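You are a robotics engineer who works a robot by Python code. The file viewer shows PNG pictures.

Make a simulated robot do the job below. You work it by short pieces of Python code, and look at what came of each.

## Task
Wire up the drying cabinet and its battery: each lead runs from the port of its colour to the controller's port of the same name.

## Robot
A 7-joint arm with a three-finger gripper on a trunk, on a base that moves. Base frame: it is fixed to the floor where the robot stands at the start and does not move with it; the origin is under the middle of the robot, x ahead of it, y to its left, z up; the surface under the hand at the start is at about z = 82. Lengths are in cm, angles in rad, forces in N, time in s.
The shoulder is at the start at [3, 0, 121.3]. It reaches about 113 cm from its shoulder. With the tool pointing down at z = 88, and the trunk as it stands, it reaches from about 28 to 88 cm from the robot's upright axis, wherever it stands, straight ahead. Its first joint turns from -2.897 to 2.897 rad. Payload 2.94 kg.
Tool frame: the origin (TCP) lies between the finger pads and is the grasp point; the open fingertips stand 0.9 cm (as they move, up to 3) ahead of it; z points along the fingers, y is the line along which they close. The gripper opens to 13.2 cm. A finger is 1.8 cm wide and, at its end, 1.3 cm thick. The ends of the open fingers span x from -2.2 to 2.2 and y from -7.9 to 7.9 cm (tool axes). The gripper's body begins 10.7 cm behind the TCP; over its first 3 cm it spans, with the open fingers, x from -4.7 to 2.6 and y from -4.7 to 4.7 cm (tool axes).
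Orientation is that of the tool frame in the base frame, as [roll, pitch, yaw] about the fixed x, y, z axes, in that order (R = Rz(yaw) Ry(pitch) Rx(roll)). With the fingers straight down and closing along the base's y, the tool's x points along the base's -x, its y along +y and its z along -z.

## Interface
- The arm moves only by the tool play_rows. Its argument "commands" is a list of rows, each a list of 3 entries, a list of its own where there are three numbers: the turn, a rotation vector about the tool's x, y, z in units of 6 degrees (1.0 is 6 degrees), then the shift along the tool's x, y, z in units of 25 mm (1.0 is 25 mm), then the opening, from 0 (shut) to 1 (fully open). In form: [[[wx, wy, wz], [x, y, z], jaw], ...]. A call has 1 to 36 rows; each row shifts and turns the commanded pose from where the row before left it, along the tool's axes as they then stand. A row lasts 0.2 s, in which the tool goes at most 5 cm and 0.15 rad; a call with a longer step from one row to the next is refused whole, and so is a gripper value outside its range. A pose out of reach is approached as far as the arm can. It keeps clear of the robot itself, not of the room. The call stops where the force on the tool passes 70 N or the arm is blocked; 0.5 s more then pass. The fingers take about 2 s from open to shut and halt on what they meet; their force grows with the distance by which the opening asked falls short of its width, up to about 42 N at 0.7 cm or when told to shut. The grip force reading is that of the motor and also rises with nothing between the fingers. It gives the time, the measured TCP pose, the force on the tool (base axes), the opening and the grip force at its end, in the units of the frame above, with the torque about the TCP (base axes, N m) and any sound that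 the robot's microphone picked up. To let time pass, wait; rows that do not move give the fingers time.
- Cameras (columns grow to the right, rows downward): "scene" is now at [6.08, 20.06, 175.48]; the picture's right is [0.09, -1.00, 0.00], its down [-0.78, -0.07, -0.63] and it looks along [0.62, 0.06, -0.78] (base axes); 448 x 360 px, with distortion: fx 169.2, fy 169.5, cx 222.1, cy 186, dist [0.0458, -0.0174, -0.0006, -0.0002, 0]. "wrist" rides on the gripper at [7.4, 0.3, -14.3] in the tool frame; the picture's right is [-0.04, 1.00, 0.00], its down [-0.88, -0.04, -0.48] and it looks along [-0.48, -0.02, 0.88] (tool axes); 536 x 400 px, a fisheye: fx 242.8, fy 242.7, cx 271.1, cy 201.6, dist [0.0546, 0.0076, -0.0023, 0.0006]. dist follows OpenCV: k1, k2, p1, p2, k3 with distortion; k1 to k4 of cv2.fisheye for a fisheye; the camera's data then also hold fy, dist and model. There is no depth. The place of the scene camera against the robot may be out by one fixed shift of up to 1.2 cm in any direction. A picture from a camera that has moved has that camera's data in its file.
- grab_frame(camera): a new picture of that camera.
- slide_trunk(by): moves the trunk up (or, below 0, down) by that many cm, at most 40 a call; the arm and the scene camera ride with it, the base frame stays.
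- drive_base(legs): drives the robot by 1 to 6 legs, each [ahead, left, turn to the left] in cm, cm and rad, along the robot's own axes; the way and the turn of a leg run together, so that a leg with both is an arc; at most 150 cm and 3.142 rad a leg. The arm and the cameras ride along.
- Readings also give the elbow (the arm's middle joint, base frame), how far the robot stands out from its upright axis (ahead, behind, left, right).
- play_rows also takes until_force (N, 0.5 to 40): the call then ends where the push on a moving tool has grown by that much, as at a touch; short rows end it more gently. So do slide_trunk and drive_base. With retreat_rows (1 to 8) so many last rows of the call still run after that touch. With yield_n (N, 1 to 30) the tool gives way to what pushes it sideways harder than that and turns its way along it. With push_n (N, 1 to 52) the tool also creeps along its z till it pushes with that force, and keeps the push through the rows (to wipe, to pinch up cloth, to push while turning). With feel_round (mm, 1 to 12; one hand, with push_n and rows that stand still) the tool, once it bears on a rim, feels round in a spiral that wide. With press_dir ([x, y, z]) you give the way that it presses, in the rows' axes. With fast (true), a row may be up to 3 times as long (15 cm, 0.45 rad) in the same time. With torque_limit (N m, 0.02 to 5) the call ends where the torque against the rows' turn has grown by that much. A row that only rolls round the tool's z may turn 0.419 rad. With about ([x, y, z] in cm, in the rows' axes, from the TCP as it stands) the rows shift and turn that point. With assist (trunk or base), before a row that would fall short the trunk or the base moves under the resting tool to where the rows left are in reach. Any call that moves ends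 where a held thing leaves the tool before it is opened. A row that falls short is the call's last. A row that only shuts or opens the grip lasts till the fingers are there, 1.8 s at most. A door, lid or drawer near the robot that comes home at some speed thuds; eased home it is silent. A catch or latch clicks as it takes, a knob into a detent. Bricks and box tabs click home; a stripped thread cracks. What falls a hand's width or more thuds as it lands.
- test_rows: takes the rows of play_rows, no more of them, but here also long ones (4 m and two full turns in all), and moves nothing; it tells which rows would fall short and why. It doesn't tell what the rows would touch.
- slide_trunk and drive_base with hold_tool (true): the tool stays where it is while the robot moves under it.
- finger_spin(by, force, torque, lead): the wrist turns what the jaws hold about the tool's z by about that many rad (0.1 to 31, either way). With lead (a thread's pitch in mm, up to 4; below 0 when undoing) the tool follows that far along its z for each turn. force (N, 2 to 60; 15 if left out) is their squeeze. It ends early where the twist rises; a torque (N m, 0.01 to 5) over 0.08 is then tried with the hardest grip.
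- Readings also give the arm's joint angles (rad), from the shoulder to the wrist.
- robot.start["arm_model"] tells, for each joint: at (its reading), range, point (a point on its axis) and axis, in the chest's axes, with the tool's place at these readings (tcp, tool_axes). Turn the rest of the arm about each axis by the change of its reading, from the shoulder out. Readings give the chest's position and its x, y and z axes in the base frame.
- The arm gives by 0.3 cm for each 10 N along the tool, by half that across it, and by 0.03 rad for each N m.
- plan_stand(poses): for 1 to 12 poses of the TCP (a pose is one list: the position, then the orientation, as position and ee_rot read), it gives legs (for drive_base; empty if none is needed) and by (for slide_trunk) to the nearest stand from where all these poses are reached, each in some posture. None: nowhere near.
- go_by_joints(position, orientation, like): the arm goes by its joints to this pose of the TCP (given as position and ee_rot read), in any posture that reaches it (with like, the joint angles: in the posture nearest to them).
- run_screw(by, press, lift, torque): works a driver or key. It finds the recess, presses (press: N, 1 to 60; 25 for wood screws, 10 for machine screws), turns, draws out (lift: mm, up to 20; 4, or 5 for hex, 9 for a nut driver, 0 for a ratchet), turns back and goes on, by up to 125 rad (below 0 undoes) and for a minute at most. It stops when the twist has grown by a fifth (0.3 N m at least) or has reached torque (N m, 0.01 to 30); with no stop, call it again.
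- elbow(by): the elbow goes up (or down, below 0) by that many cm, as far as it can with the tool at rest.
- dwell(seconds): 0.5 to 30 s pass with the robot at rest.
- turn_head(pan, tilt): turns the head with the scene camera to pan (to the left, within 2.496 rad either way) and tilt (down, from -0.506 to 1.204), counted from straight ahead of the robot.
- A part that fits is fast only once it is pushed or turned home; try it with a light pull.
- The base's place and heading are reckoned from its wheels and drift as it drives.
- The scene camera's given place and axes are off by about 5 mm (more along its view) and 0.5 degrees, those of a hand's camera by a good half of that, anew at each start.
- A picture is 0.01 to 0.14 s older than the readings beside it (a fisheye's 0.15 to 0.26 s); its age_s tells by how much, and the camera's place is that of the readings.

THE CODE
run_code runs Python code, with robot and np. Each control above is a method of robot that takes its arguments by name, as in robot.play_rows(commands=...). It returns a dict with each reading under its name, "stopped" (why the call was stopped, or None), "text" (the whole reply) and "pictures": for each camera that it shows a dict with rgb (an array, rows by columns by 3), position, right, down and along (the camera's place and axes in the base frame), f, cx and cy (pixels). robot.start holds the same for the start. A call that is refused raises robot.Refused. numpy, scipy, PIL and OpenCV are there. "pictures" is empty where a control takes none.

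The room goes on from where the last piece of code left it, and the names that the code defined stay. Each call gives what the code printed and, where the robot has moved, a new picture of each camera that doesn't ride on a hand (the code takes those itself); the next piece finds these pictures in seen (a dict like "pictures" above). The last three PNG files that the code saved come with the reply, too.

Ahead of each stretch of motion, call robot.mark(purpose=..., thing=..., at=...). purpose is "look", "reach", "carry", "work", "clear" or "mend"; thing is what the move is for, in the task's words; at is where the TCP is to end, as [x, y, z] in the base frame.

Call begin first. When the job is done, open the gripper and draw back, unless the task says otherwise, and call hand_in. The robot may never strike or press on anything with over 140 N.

Request:
begin()

```text
The code runs in /workdir/runs/start0.
time_s: 0.0
position: [46.4, 8.8, 119.3]
ee_rot: [-3.141, -0.002, 3.141]
wrist_force: [-0.1, -1.2, -0.4]
wrist_torque: [0.01, 0.02, 0.0]
opening: 13.21
grip_force: 0.0
joint angles: [-0.197, -0.138, 0.379, 1.871, 0.0, 1.026, 0.197]
elbow: [9.4, 1.18, 163.79]
trunk travel left (down, up): [-27.6, 26.4]
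robot x, y, heading: [0.42, -0.02, -0.002]
stands out: [52.0, 27.0, 28.2, 27.0]
chest position: [0.4, 0.15, 121.29]
chest axes: [[1.0, 0.0, -0.003], [0.0, 1.0, -0.0015], [0.003, 0.0015, 1.0]]
head pan, tilt: [0.094, 0.89]
at 0 s; pictures: scene
```

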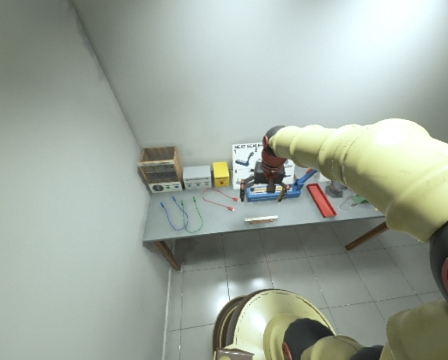

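```python
from PIL import Image
import cv2, os
print(robot.start.keys())
print(robot.start['arm_model'])
s=robot.grab_frame(camera='scene'); w=robot.grab_frame(camera='wrist')
print(s['text']); print(w['text'])
S=s['pictures']['scene']; W=w['pictures']['wrist']
print({k:v for k,v in S.items() if k!='rgb'}); print({k:v for k,v in W.items() if k!='rgb'})
Image.fromarray(S['rgb']).resize((1344,1080),Image.LANCZOS).save('s.png')
Image.fromarray(S['rgb'][130:250,130:290]).resize((1280,960),Image.BICUBIC).save('sc.png')
Image.fromarray(W['rgb']).resize((1340,1000),Image.LANCZOS).save('w.png')
```

```text
dict_keys(['stopped', 'text', 'time_s', 'position', 'ee_rot', 'wrist_force', 'wrist_torque', 'opening', 'grip_force', 'joint angles', 'elbow', 'trunk travel left (down, up)', 'robot x, y, heading', 'stands out', 'chest position', 'chest axes', 'head pan, tilt', 'pictures', 'arm_model'])
{'at': [-0.19722, -0.13753, 0.37943, 1.87064, 0.0, 1.02713, 0.19722], 'range': [[-2.86234, 2.86234], [-1.46608, 2.05949], [-0.45379, 1.65806], [0.03491, 2.56563], [-2.86234, 2.86234], [-2.00713, 2.00713], [-3.00197, 3.00197]], 'point': [[2.69, -0.15, -17.68], [2.63, -0.18, 0.12], [-0.44, -0.81, 22.25], [8.71, 1.0, 43.0], [21.92, 3.64, 39.79], [45.55, 8.38, 25.4], [45.58, 8.39, 18.4]], 'axis': [[0.003, 0.0015, -1.0], [-0.1959, 0.9806, 0.0008], [-0.1959, 0.9806, 0.0008], [-0.1959, 0.9806, 0.0008], [0.8418, 0.1686, -0.5128], [-0.1959, 0.9806, 0.0009], [0.0051, 0.0019, -1.0]], 'slides': [False, False, False, False, False, False, False], 'tcp': [45.68, 8.43, -1.4], 'tool_axes': [[-1.0, 0.0, -0.0051], [0.0, 1.0, 0.0019], [0.0051, 0.0019, -1.0]]}
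taken
taken
{'position': array([  6.08,  20.06, 175.48]), 'right': array([ 0.0937, -0.9956,  0.0012]), 'down': array([-0.7753, -0.0737, -0.6272]), 'along': array([ 0.6246,  0.0579, -0.7788]), 'f': 169.2, 'cx': 222.1, 'cy': 186.0, 'fy': 169.5, 'dist': array([ 0.0458, -0.0174, -0.0006, -0.0002,  0.    ]), 'model': 'radial', 'age_s': 0.045}
{'position': array([ 39.04,   9.01, 133.64]), 'right': array([ 0.0436,  0.9991, -0.0022]), 'down': array([ 0.8797, -0.0375,  0.4739]), 'along': array([ 0.4734, -0.0226, -0.8805]), 'f': 242.8, 'cx': 271.1, 'cy': 201.6, 'fy': 242.7, 'dist': array([ 0.0546,  0.0076, -0.0023,  0.0006]), 'model': 'fisheye', 'age_s': 0.163}
at 0 s; pictures: s.png, sc.png, w.png
```

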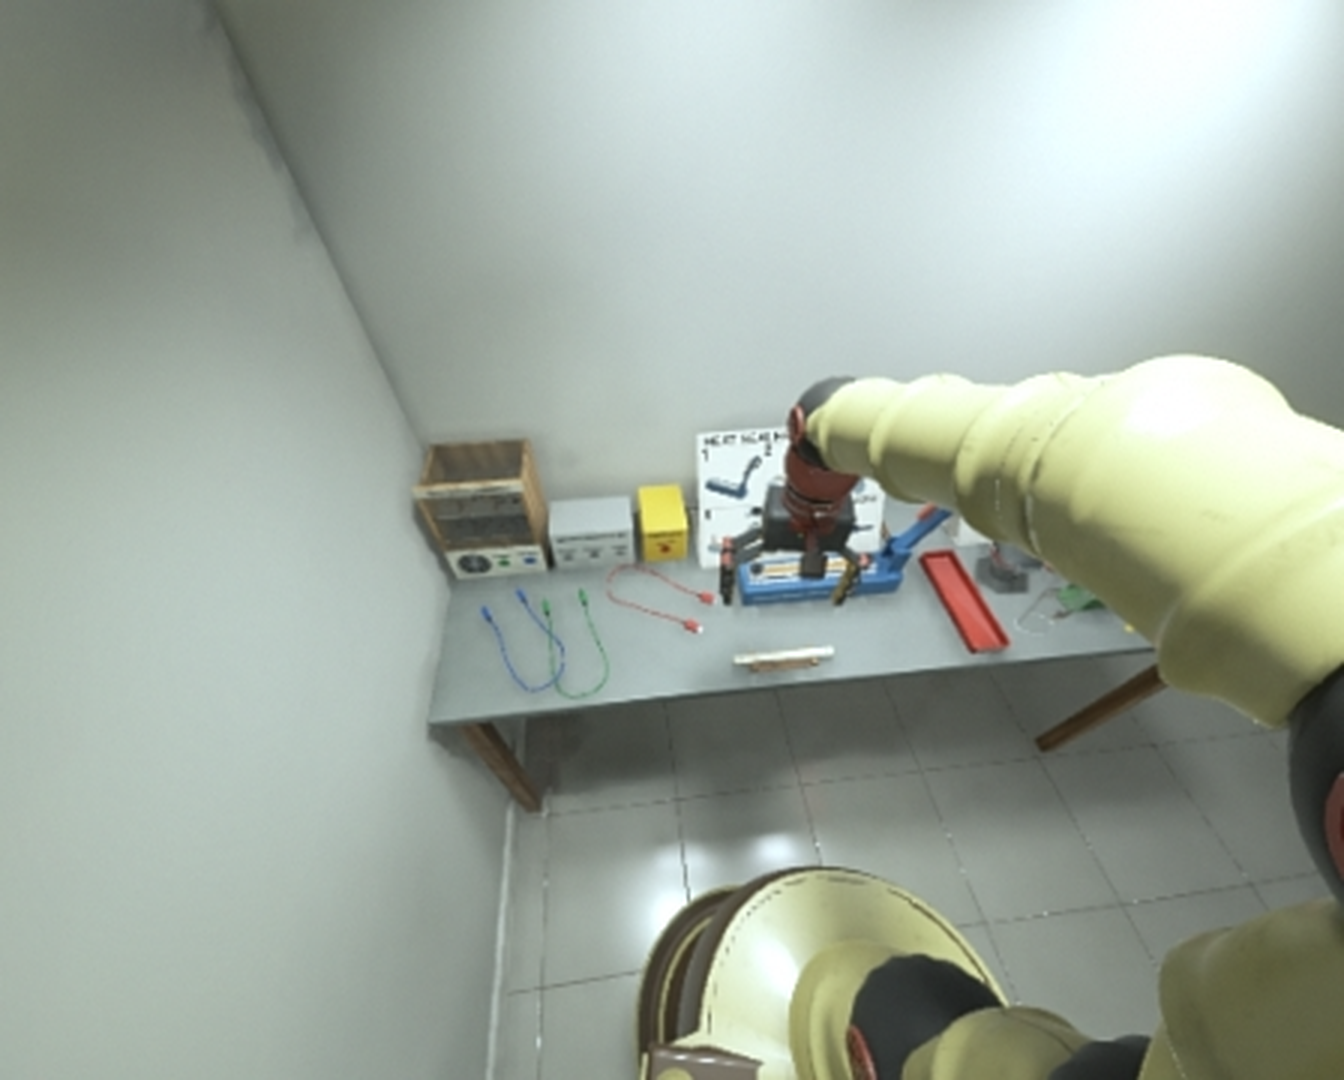

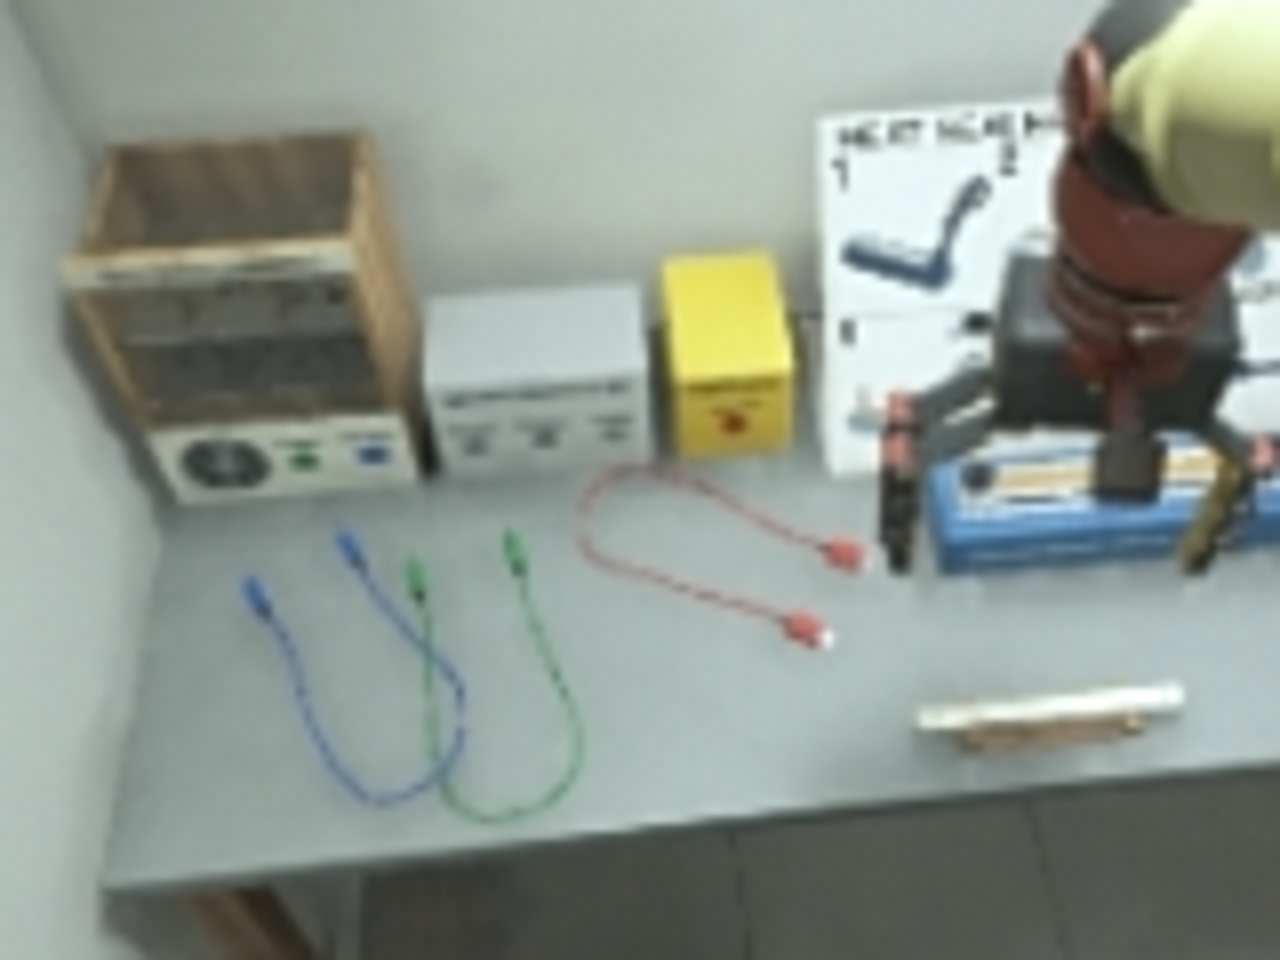

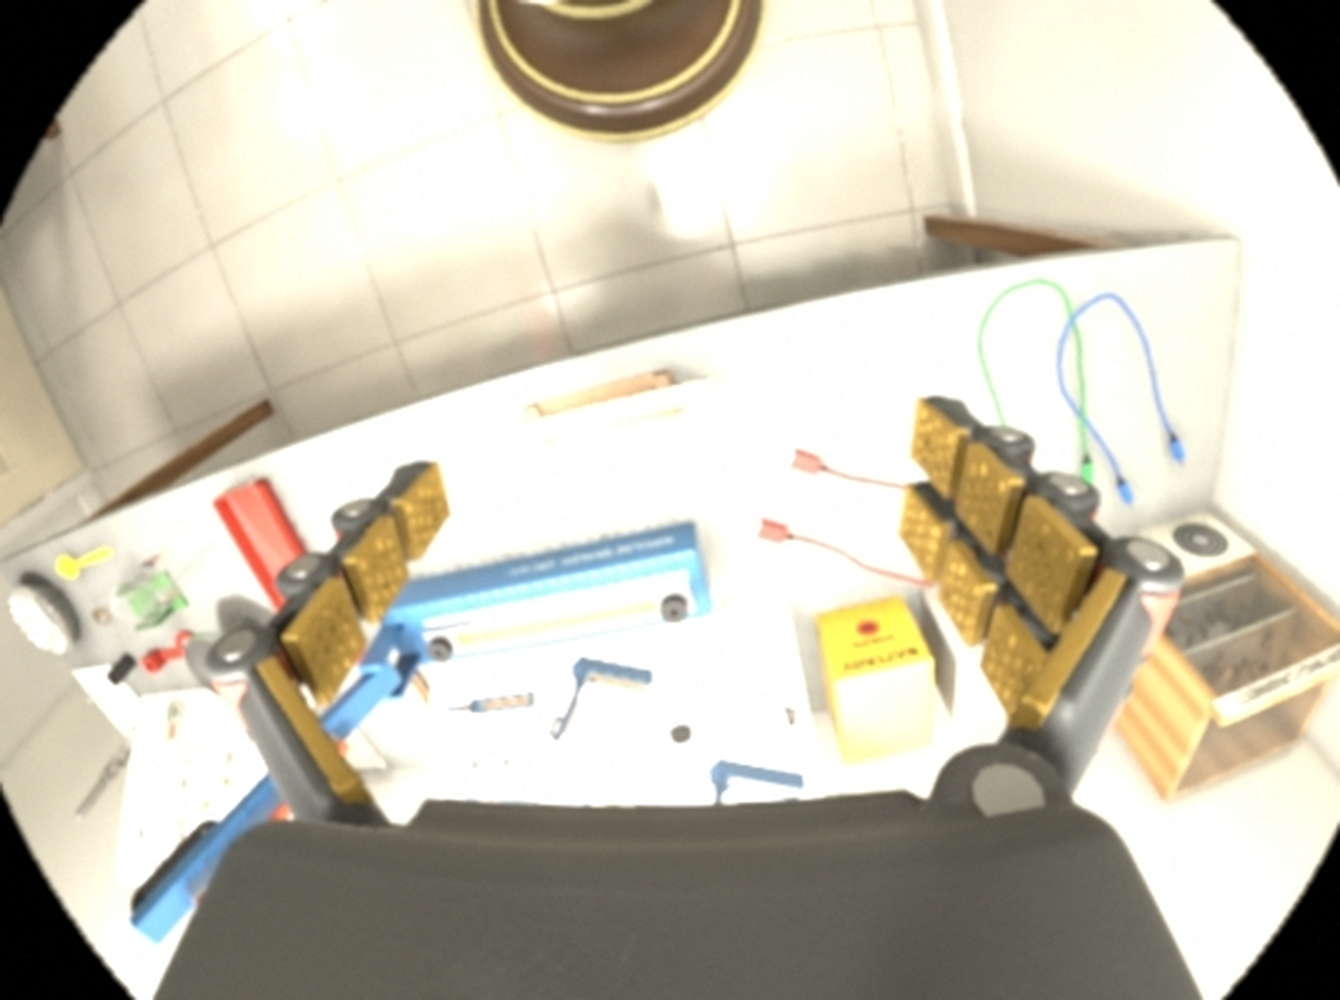

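```python
from scipy.spatial.transform import Rotation as Rot, Slerp
from scipy.optimize import least_squares
np.set_printoptions(precision=3,suppress=True)
def Kof(P): return np.array([[P['f'],0,P['cx']],[0,P['fy'],P['cy']],[0,0,1.]])
def Rc(P): return np.array([P['right'],P['down'],P['along']]).T
def ray(P,uv):
    p=np.array(uv,float).reshape(-1,1,2)
    if P['model']=='fisheye':
        xd=(p[0,0,0]-P['cx'])/P['f']; yd=(p[0,0,1]-P['cy'])/P['fy']; td=np.hypot(xd,yd); t=td; k=P['dist']
        for i in range(30): t=td/(1+k[0]*t**2+k[1]*t**4+k[2]*t**6+k[3]*t**8)
        d=np.array([xd/max(td,1e-9)*np.sin(t),yd/max(td,1e-9)*np.sin(t),np.cos(t)])
    else:
        n=cv2.undistortPoints(p,Kof(P),np.array(P['dist']))[0,0]; d=np.array([n[0],n[1],1.])
    d=Rc(P)@d
    return d/np.linalg.norm(d)
def onplane(P,uv,val,ax=2):
    d=ray(P,uv); o=np.array(P['position']); return o+d*(val-o[ax])/d[ax]
def proj(P,X):
    X=np.array(X,float).reshape(-1,3); c=(X-P['position'])@Rc(P)
    if P['model']=='fisheye':
        r=np.hypot(c[:,0],c[:,1]); t=np.arctan2(r,c[:,2]); k=P['dist']; td=t*(1+k[0]*t**2+k[1]*t**4+k[2]*t**6+k[3]*t**8)
        return np.c_[P['cx']+P['f']*td*c[:,0]/np.maximum(r,1e-9),P['cy']+P['fy']*td*c[:,1]/np.maximum(r,1e-9)]
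    return cv2.projectPoints(c,np.zeros(3),np.zeros(3),Kof(P),np.array(P['dist']))[0][:,0]
def tri(obs):
    A=np.zeros((3,3));b=np.zeros(3)
    for P,uv in obs:
        d=ray(P,uv);M=np.eye(3)-np.outer(d,d);A+=M;b+=M@P['position']
    X=np.linalg.solve(A,b)
    return X,[proj(P,X)[0]-np.array(uv) for P,uv in obs]
def grab(cam='wrist',n=6):
    ims=[]
    for i in range(n):
        P=robot.grab_frame(camera=cam)['pictures'][cam]; ims.append(P['rgb'].astype(float))
    P=dict(P); P['rgb']=np.clip(np.mean(ims,0)+.5,0,255).astype(np.uint8); return P
from PIL import ImageDraw
def crop(P,u0,v0,u1,v1,sc,name,step=10,flip=False,gamma=1.0,pts=None,lines=None):
    im=P['rgb'][v0:v1,u0:u1].astype(float)/255
    im=(im**gamma*255).astype(np.uint8)
    I=Image.fromarray(im).resize((int((u1-u0)*sc),int((v1-v0)*sc)),Image.BICUBIC)
    Wd,H=I.size
    def m(u,v):
        x=(u-u0+.5)*sc; y=(v-v0+.5)*sc
        return (Wd-x,H-y) if flip else (x,y)
    if flip: I=I.rotate(180)
    D=ImageDraw.Draw(I)
    for u in range((u0+step-1)//step*step,u1,step):
        x,_=m(u,0); D.line([(x,0),(x,8)],fill=(255,0,255)); D.text((x+2,8),str(u),fill=(255,0,255))
        for v in range((v0+step-1)//step*step,v1,step):
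            x,y=m(u,v); D.ellipse([x-1,y-1,x+1,y+1],fill=(255,0,255))
    for v in range((v0+step-1)//step*step,v1,step):
        _,y=m(0,v); D.line([(0,y),(8,y)],fill=(255,0,255)); D.text((10,y-5),str(v),fill=(255,0,255))
    if pts is not None:
        for u,v in pts:
            x,y=m(u,v); D.line([(x-5,y),(x+5,y)],fill=(255,128,0)); D.line([(x,y-5),(x,y+5)],fill=(255,128,0))
    if lines is not None:
        for L in lines: D.line([m(u,v) for u,v in L],fill=(255,128,0))
    I.save(name)
S0=grab('scene',10); W0=grab('wrist',6)
def sc(x,y): return (130+x/8-.5,130+y/8-.5)
for n,p in dict(tableFL=(105,890),tableF=(1270,760),tableLwall=(160,540),cabBL=(180,503),cabBR=(418,484),ctlBL=(443,478),ctlBR=(648,462),batBL=(682,458),batBR=(790,450),b1=(255,595),b2=(348,550),g1=(415,580),g2=(514,552),r1=(845,555),r2=(805,628),sealer=(945,572),roll=(920,720)).items():
    print(n,onplane(S0,sc(*p),82.3))
crop(S0,130,140,250,245,10,'sc.png')
crop(W0,280,80,536,330,5,'w.png',flip=True,gamma=2.5,step=20)
```

```text
tableFL [37.821 67.256 82.3  ]
tableF [ 55.334 -14.88   82.3  ]
tableLwall [66.86 74.27 82.3 ]
cabBL [70.738 73.981 82.3  ]
cabBR [74.631 54.445 82.3  ]
ctlBL [75.478 52.455 82.3  ]
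ctlBR [78.918 34.997 82.3  ]
batBL [79.646 32.079 82.3  ]
batBR [81.449 22.674 82.3  ]
b1 [62.299 64.754 82.3  ]
b2 [67.308 58.532 82.3  ]
g1 [64.904 52.287 82.3  ]
g2 [68.39  44.793 82.3  ]
r1 [70.686 17.319 82.3  ]
r2 [63.333 20.184 82.3  ]
sealer [69.779  9.041 82.3  ]
roll [56.066 10.956 82.3  ]
at 0 s; pictures: sc.png, w.png
```

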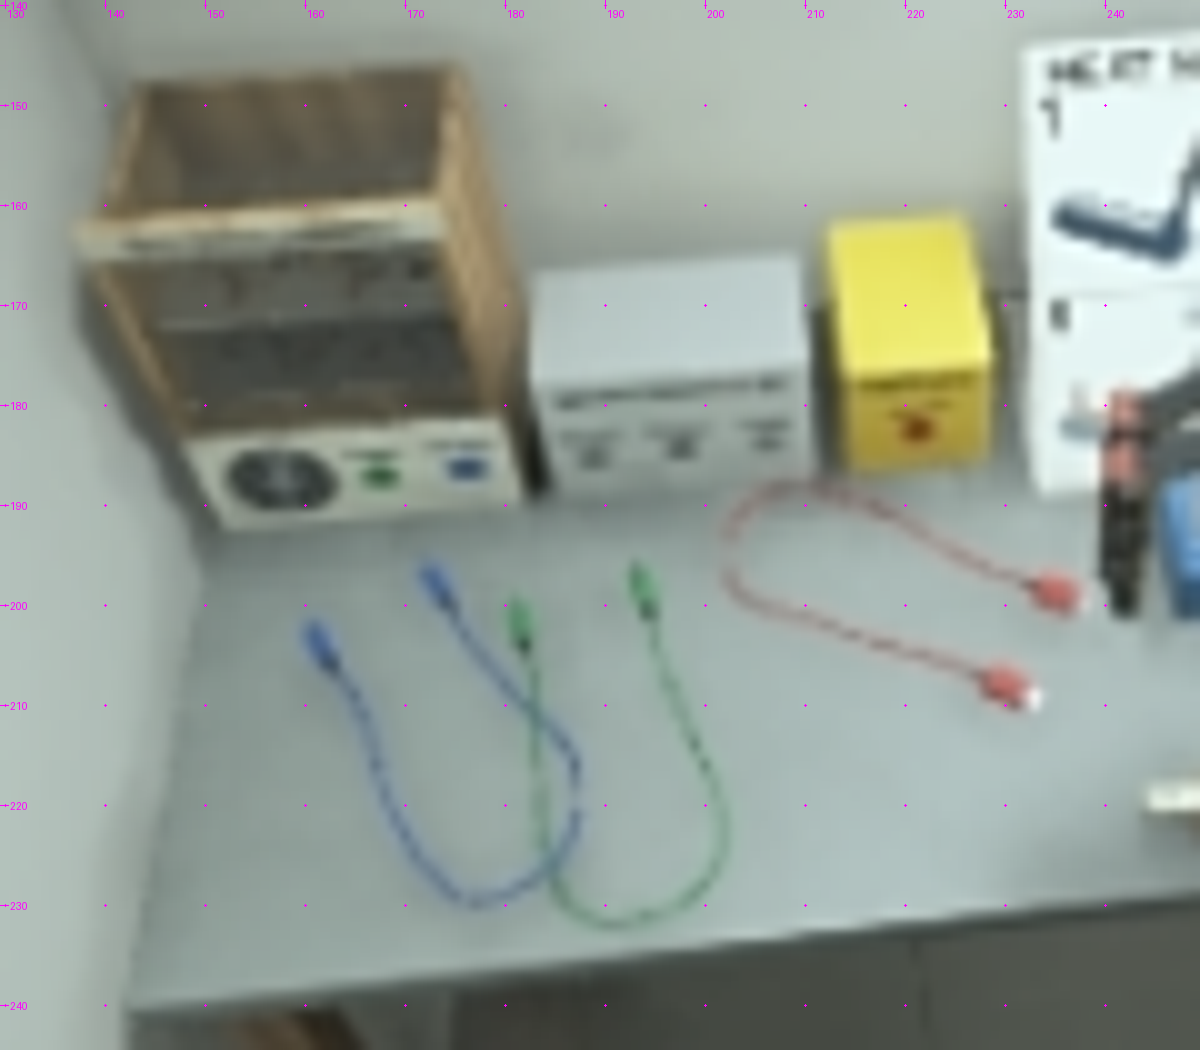

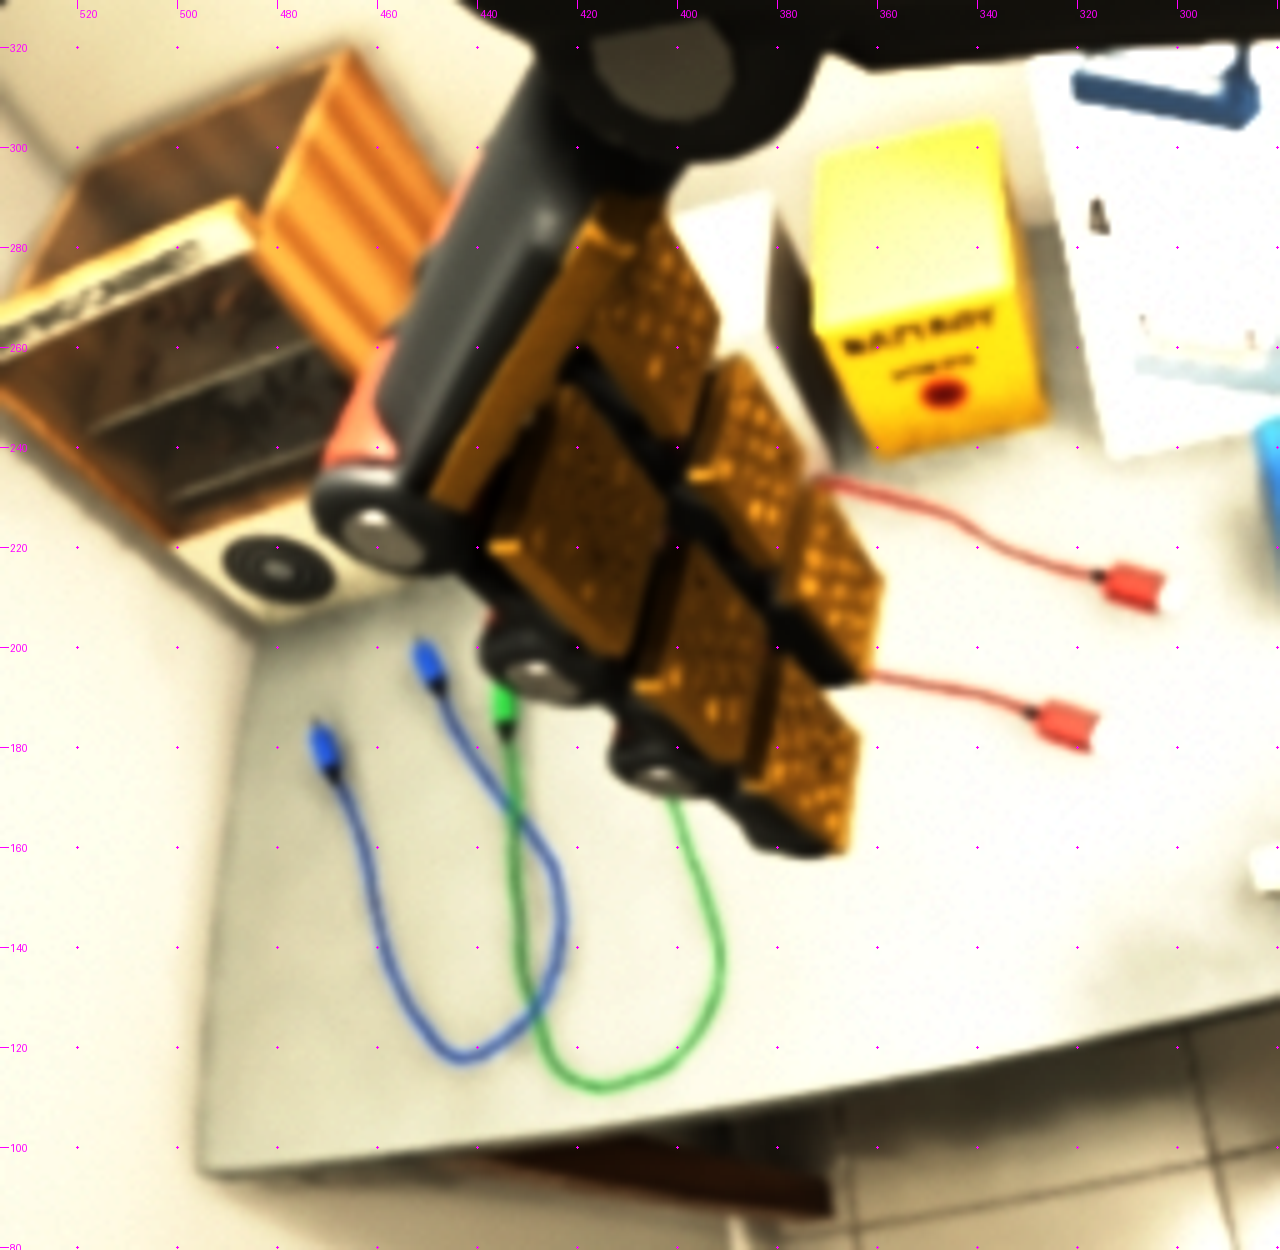

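```python
hd=0.21
A=np.array([np.cos(hd),np.sin(hd),0]);L=np.array([-np.sin(hd),np.cos(hd),0]);Z=np.array([0,0,1.])
T=np.array([A,L,Z]).T
for n,a,b in [('b1',(161.3,203.6),(471,180.5)),('b2',(173,197.8),(450,197)),('r1',(234.9,198.8),(308.7,212)),('r2',(230,208),(322.5,184.5)),('redport',(221.2,182.3),(346.8,250.8)),('fan',(157.7,187.4),(480,215.7)),('corner',(142.5,240.5),(495,95)),('cabtopR',(173.5,159.3),(488,289.5)),('batTR',(228.7,175.8),(335,273))]:
    X,e=tri([(S0,a),(W0,b)]); print(n,X,X@T,e)
def Rtool(yaw,tilt):
    # yaw: heading of tool -x ; tilt: fingers lean forward
    return Rot.from_euler('z',yaw).as_matrix()@Rot.from_euler('y',-tilt).as_matrix()@np.diag([-1,1,-1.])
def pose(p,R): return list(map(float,p))+list(map(float,Rot.from_matrix(R).as_euler('xyz')))
ps=[pose(T@[82,47,88],Rtool(hd,.4)),pose(T@[82,10,88],Rtool(hd,.4)),pose(T@[74,50,84],Rtool(hd,.4)),pose(T@[73,2,84],Rtool(hd-2,.4))]
print(robot.plan_stand(poses=ps)['text'])
print(Rtool(0,.4))
```

```text
b1 [62.964 65.307 81.224] [75.195 50.747 81.224] [array([0.018, 0.24 ]), array([0.195, 0.525])]
b2 [68.258 59.077 81.01 ] [79.074 43.55  81.01 ] [array([0.015, 0.314]), array([0.214, 0.716])]
r1 [71.274 17.277 80.853] [73.31   2.04  80.853] [array([0.186, 0.571]), array([0.691, 1.458])]
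r2 [62.777 20.077 82.629] [65.583  6.55  82.629] [array([0.247, 0.48 ]), array([0.86 , 1.228])]
redport [82.532 27.838 83.686] [86.522 10.021 83.686] [array([-0.076,  0.481]), array([0.003, 1.258])]
fan [72.796 69.868 85.218] [85.761 53.158 85.218] [array([-0.016,  0.392]), array([0.17 , 0.861])]
corner [38.374 68.137 80.545] [51.735 58.641 80.545] [array([0.098, 0.315]), array([0.411, 0.616])]
cabtopR [ 76.956  55.056 108.129] [ 86.742  37.804 108.129] [array([-0.104,  0.32 ]), array([-0.083,  0.846])]
batTR [82.287 22.741 91.685] [85.22   5.087 91.685] [array([-0.054,  0.111]), array([-0.077,  0.327])]
legs: [[7.5, 15.0, 0.0]]
by: 0.0
[[-0.921  0.     0.389]
 [ 0.     1.     0.   ]
 [-0.389  0.    -0.921]]
at 0 s; pictures: scene
```

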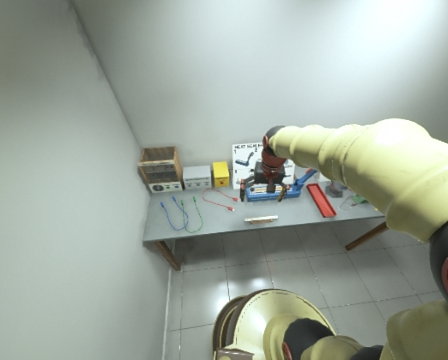

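```python
robot.mark(purpose='reach',thing='the leads in front of the controller',at=[54.5,42,119.3])
r=robot.drive_base(legs=[[13.0,22.5,0.21]])
print(r['text'])
S1=grab('scene',10); W1=grab('wrist',6)
crop(S1,170,120,320,270,8,'sc.png')
crop(W1,0,0,536,400,2.5,'w.png',flip=True,gamma=2,step=50)
crop(W1,170,110,400,330,5.5,'w2.png',flip=True,gamma=2,step=20)
```

```text
time_s: 2.0
position: [54.05, 40.85, 119.49]
ee_rot: [-3.14, 0.0, -2.933]
wrist_force: [-0.8, -0.1, 0.9]
wrist_torque: [0.0, -0.01, -0.03]
opening: 13.21
grip_force: 0.0
joint angles: [-0.192, -0.143, 0.379, 1.874, 0.0, 1.03, 0.192]
elbow: [19.08, 25.89, 164.12]
trunk travel left (down, up): [-27.6, 26.4]
robot x, y, heading: [10.67, 23.07, 0.207]
stands out: [51.7, 30.2, 27.9, 27.0]
chest position: [10.77, 23.1, 121.18]
chest axes: [[0.9782, 0.2079, -0.002], [-0.2079, 0.9782, 0.0001], [0.0019, 0.0003, 1.0]]
head pan, tilt: [0.094, 0.89]
at 2 s; pictures: scene, sc.png, w.png, w2.png
```

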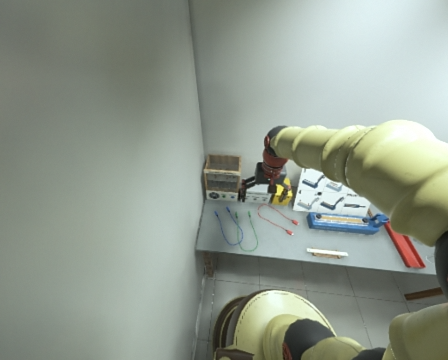

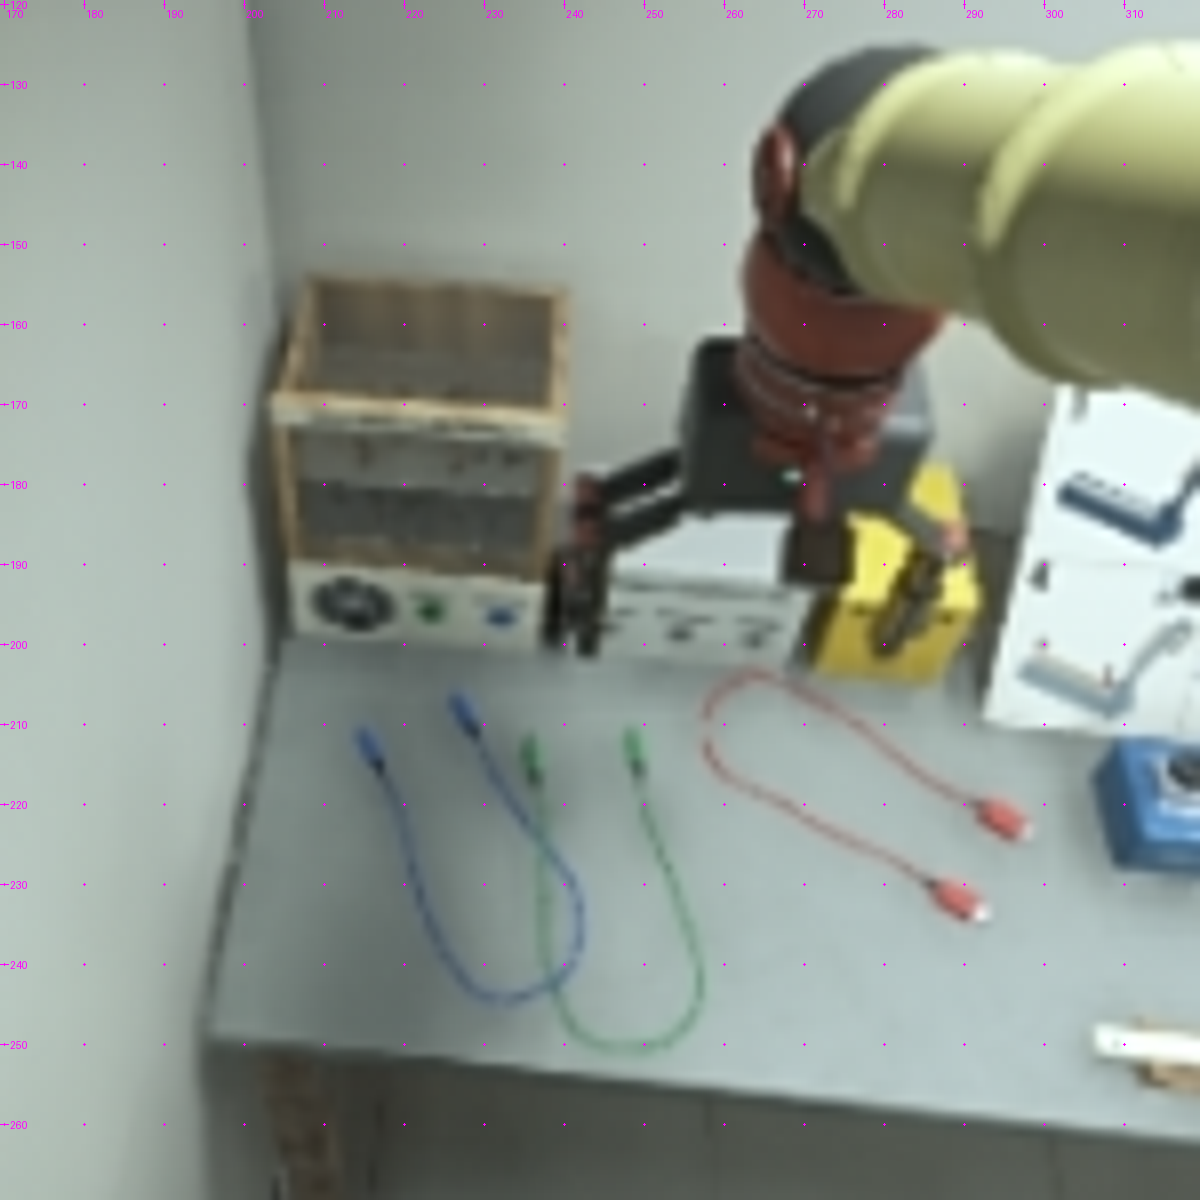

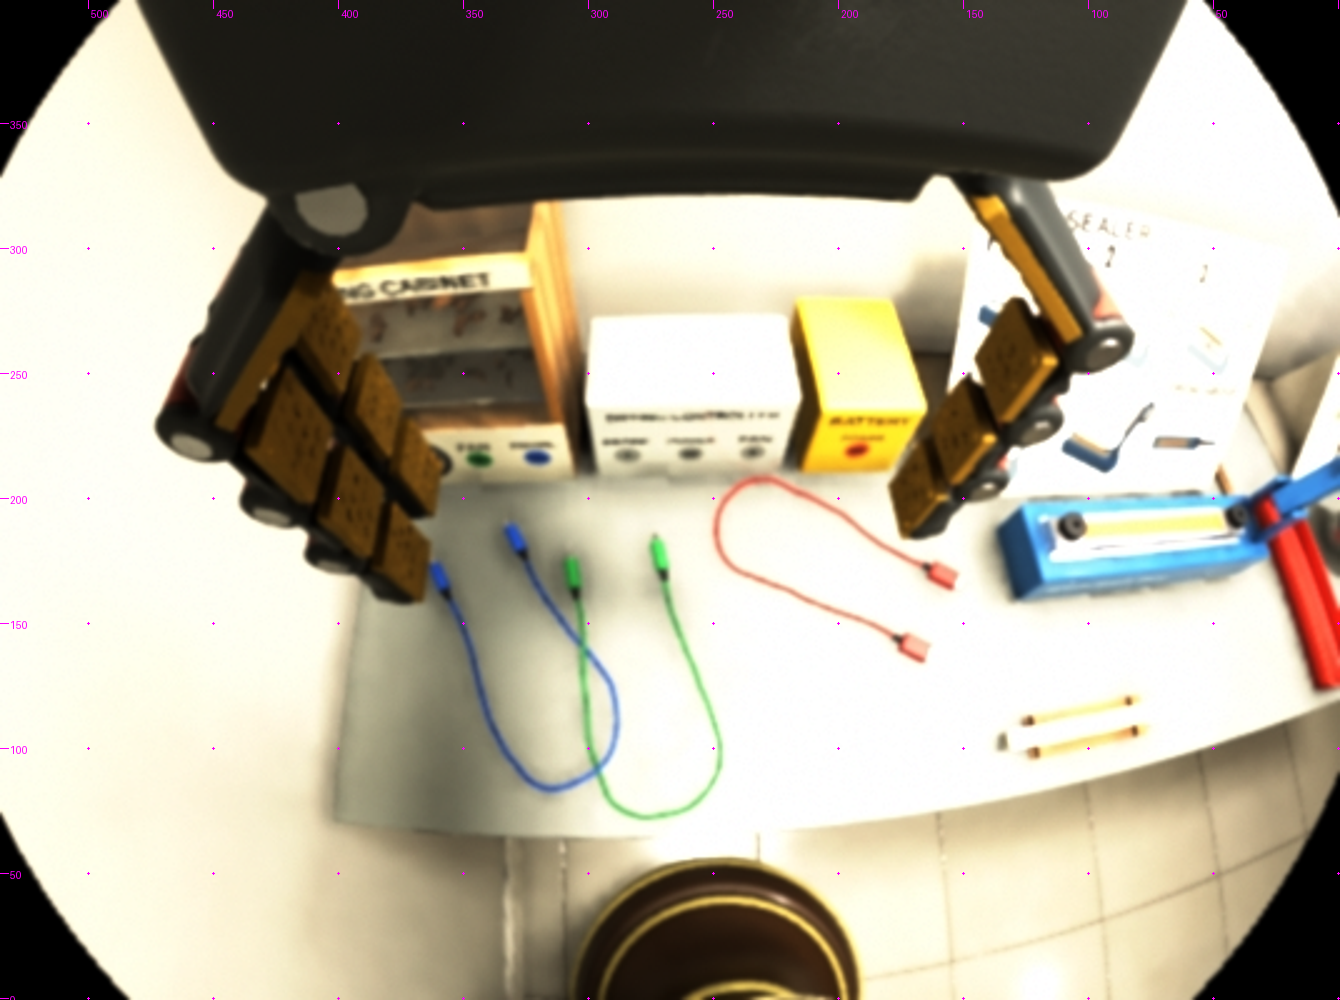

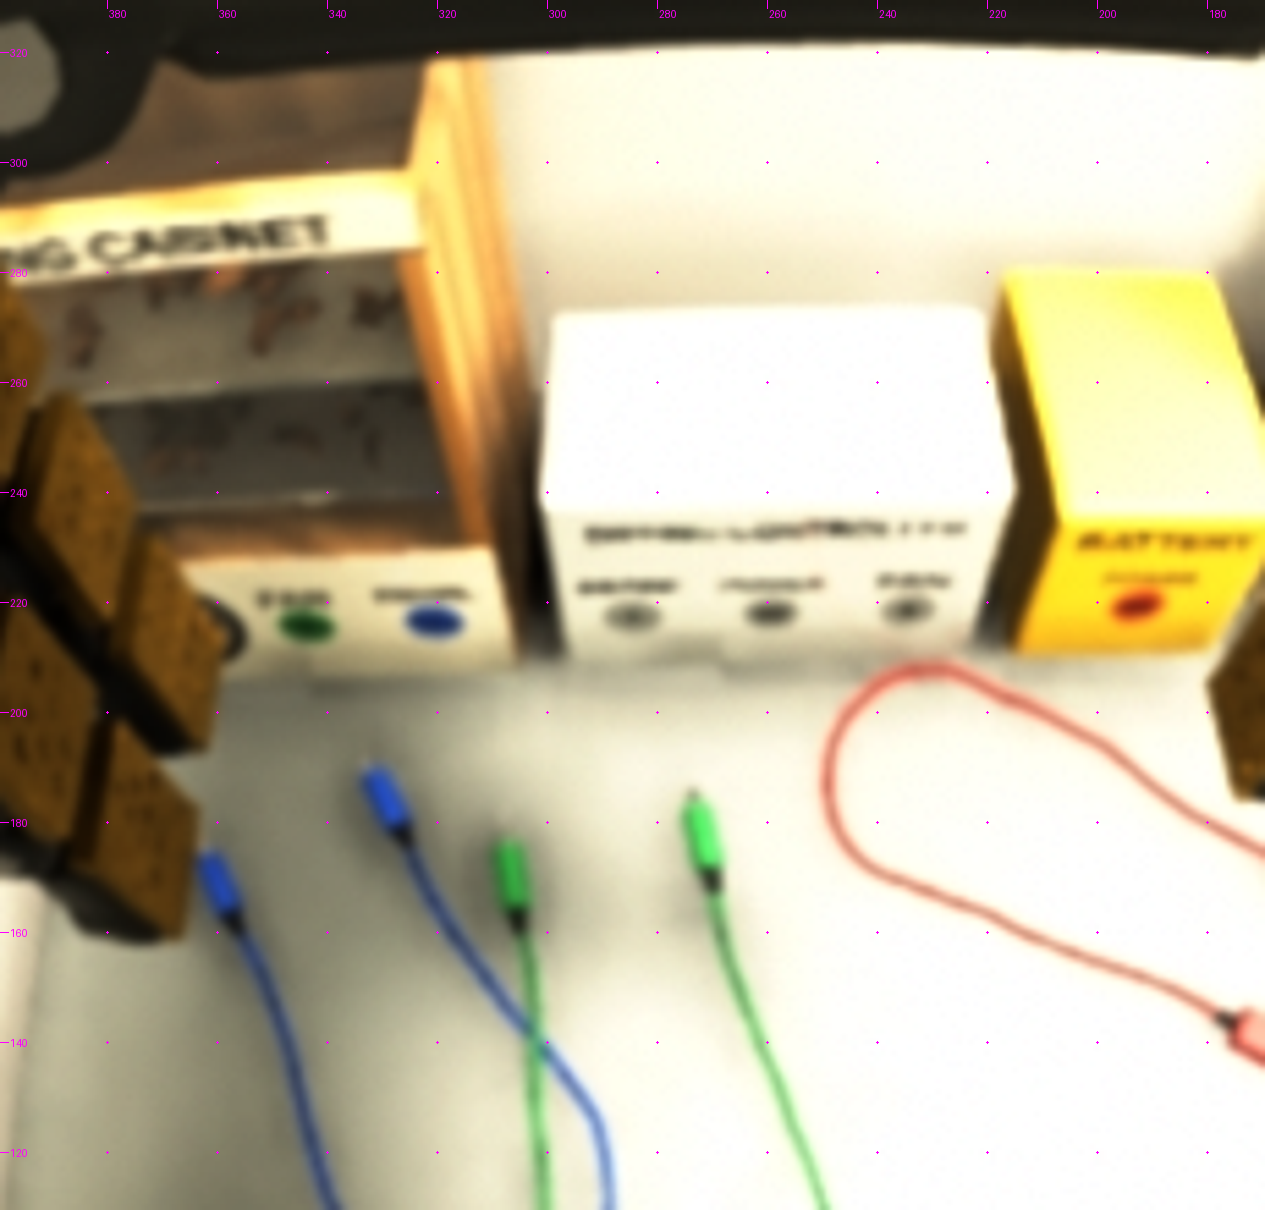

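```python
W1=grab('wrist',16)
crop(W1,270,70,330,160,12,'a.png',flip=True,gamma=1.5,step=10)
for n,a,b in [('b1',(359.7,169),(471,180.5)),('b2',(329,184.7),(450,197)),('r1',(158.5,169.5),(308.7,212)),('r2',(169.7,140.5),(322.5,184.5)),('redport',(192.6,219.3),(346.8,250.8)),('cabtopR',(325,298.5),(488,289.5))]:
    X,e=tri([(W1,a),(W0,b)]); print(n,X@T,e)
for n,a in [('g1',(306.3,170.5)),('g2',(271.7,178)),('cabB',(306,208)),('cabB2',(355,207)),('ctlB',(296,210)),('ctlB2',(223,212)),('batB',(214,211)),('batB2',(181,211.5)),('cabT',(310,230)),('edge',(400,71)),('edge',(200,68))]:
    print(n,onplane(W1,a,82)@T)
```

```text
b1 [73.643 48.543 83.407] [array([ 0.179, -0.395]), array([-0.082,  0.324])]
b2 [77.302 41.518 83.341] [array([ 0.325, -0.795]), array([-0.149,  0.681])]
r1 [71.558  1.848 83.112] [array([ 0.172, -0.471]), array([-0.075,  0.461])]
r2 [64.925  6.289 83.39 ] [array([ 0.123, -0.345]), array([-0.054,  0.332])]
redport [83.073  9.391 87.086] [array([ 0.165, -0.467]), array([-0.053,  0.429])]
cabtopR [ 84.744  36.207 109.27 ] [array([ 0.339, -1.381]), array([0.014, 1.023])]
g1 [74.337 36.247 82.   ]
g2 [75.878 28.252 82.   ]
cabB [84.259 36.384 82.   ]
cabB2 [84.596 49.066 82.   ]
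ctlB [84.714 33.898 82.   ]
ctlB2 [84.484 15.647 82.   ]
batB [84.1   13.372 82.   ]
batB2 [83.912  4.496 82.   ]
cabT [90.989 37.641 82.   ]
edge [51.486 56.859 82.   ]
edge [50.48  14.755 82.   ]
at 2 s; pictures: a.png
```

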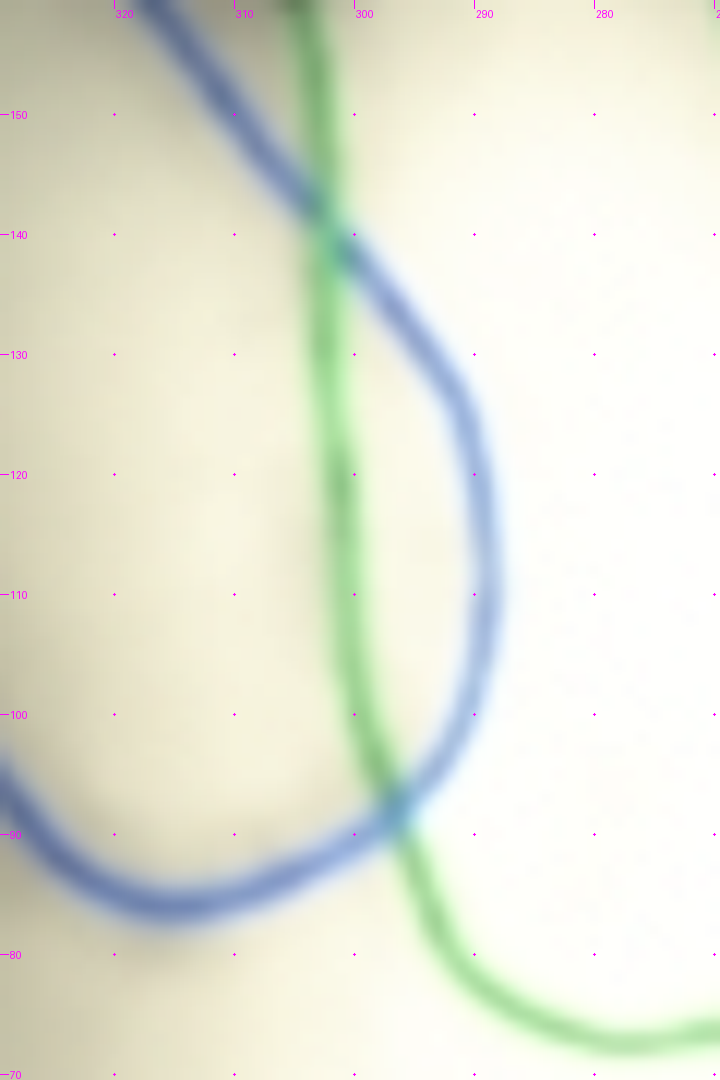

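```python
last=r
def cur():
    return np.array(last['position'],float),Rot.from_euler('xyz',last['ee_rot']).as_matrix()
def mkrows(p0,R0,poses,jaws):
    rows=[];p,R=p0,R0
    for (q,Q),j in zip(poses,jaws):
        w=Rot.from_matrix(R.T@Q).as_rotvec()/np.radians(6); s=R.T@(q-p)/2.5
        rows.append([w.tolist(),s.tolist(),float(np.clip(j/13.2,0,1))]);p,R=q,Q
    return rows
from scipy.interpolate import PchipInterpolator
def path(p0,R0,ways,vstep=3.0,wstep=0.10,nmin=3):
    ps=[p0]+[np.array(w[0],float) for w in ways]; Rs=[R0]+[w[1] for w in ways]
    d=[max(np.linalg.norm(ps[i+1]-ps[i])/vstep,Rot.from_matrix(Rs[i].T@Rs[i+1]).magnitude()/wstep,1e-3) for i in range(len(ways))]
    s=np.r_[0,np.cumsum(d)]; n=int(min(36,max(nmin,np.ceil(s[-1])+1)))
    t=np.arange(1,n+1)/n; t=0.4*t+0.6*(3*t**2-2*t**3); t=np.clip(t*s[-1],0,s[-1])
    f=PchipInterpolator(s,np.array(ps)); g=Slerp(s,Rot.from_matrix(np.array(Rs)))
    return [(f(x),g(x).as_matrix()) for x in t]
JAW=13.2
def show(r):
    p=np.array(r['position']);R=T.T@Rot.from_euler('xyz',r['ee_rot']).as_matrix()@np.diag([-1,1,-1.])
    e=Rot.from_matrix(R).as_euler('xyz',degrees=True)
    print('t',r['time_s'],'alz',p@T,'roll/tilt/yaw',np.round([e[0],-e[1],e[2]],1),'F',np.array(r['wrist_force'])@T,'open',r['opening'],'grip',r['grip_force'],'stop',r['stopped'])
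def go(ways,jaw=None,vstep=3.0,wstep=0.10,nmin=3,still=0,**kw):
    global last,JAW
    if jaw is not None: JAW=jaw
    p0,R0=cur(); ps=path(p0,R0,ways,vstep,wstep,nmin); ps+= [ps[-1]]*still
    last=robot.play_rows(commands=mkrows(p0,R0,ps,[JAW]*len(ps)),**kw); show(last); return last
def RT(yaw_deg,tilt_deg): return Rtool(hd+np.radians(yaw_deg),np.radians(tilt_deg))
def wgrab(n=8):
    robot.grab_frame(camera='wrist')
    P=grab('wrist',n); P['tcp'],P['R']=cur(); P['open']=last['opening']; return P
tgt=T@[72,28.5,97]
robot.mark(purpose='reach',thing='green lead, first plug',at=tgt.tolist())
go([(tgt,RT(5,14))],jaw=3.4)
print(last['text'])
W2=wgrab()
crop(W2,0,0,536,400,2.5,'w.png',flip=True,gamma=2,step=50)
crop(W2,170,100,400,320,5.5,'w2.png',flip=True,gamma=2,step=20)
```

```text
t 5.1 alz [72.072 28.584 97.15 ] roll/tilt/yaw [ 0.2 13.8  5. ] F [-1.103 -0.378 -0.4  ] open 3.39 grip 0.1 stop None
time_s: 5.1
position: [64.53, 42.98, 97.15]
ee_rot: [3.138, 0.241, -2.844]
wrist_force: [-1.0, -0.6, -0.4]
wrist_torque: [-0.02, 0.01, -0.02]
opening: 3.39
grip_force: 0.1
joint angles: [-0.159, 0.15, 0.639, 1.792, -0.042, 0.316, 0.11]
elbow: [34.39, 31.82, 156.3]
joints allow a turn about the tool's z of: [2.793, -3.142]
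trunk travel left (down, up): [-27.6, 26.4]
robot x, y, heading: [10.65, 23.03, 0.207]
stands out: [59.5, 30.1, 28.2, 27.0]
chest position: [11.09, 23.32, 121.01]
chest axes: [[0.9782, 0.2075, -0.0041], [-0.2075, 0.9782, -0.0015], [0.0037, 0.0023, 1.0]]
head pan, tilt: [0.094, 0.89]
at 5 s; pictures: scene, w.png, w2.png
```

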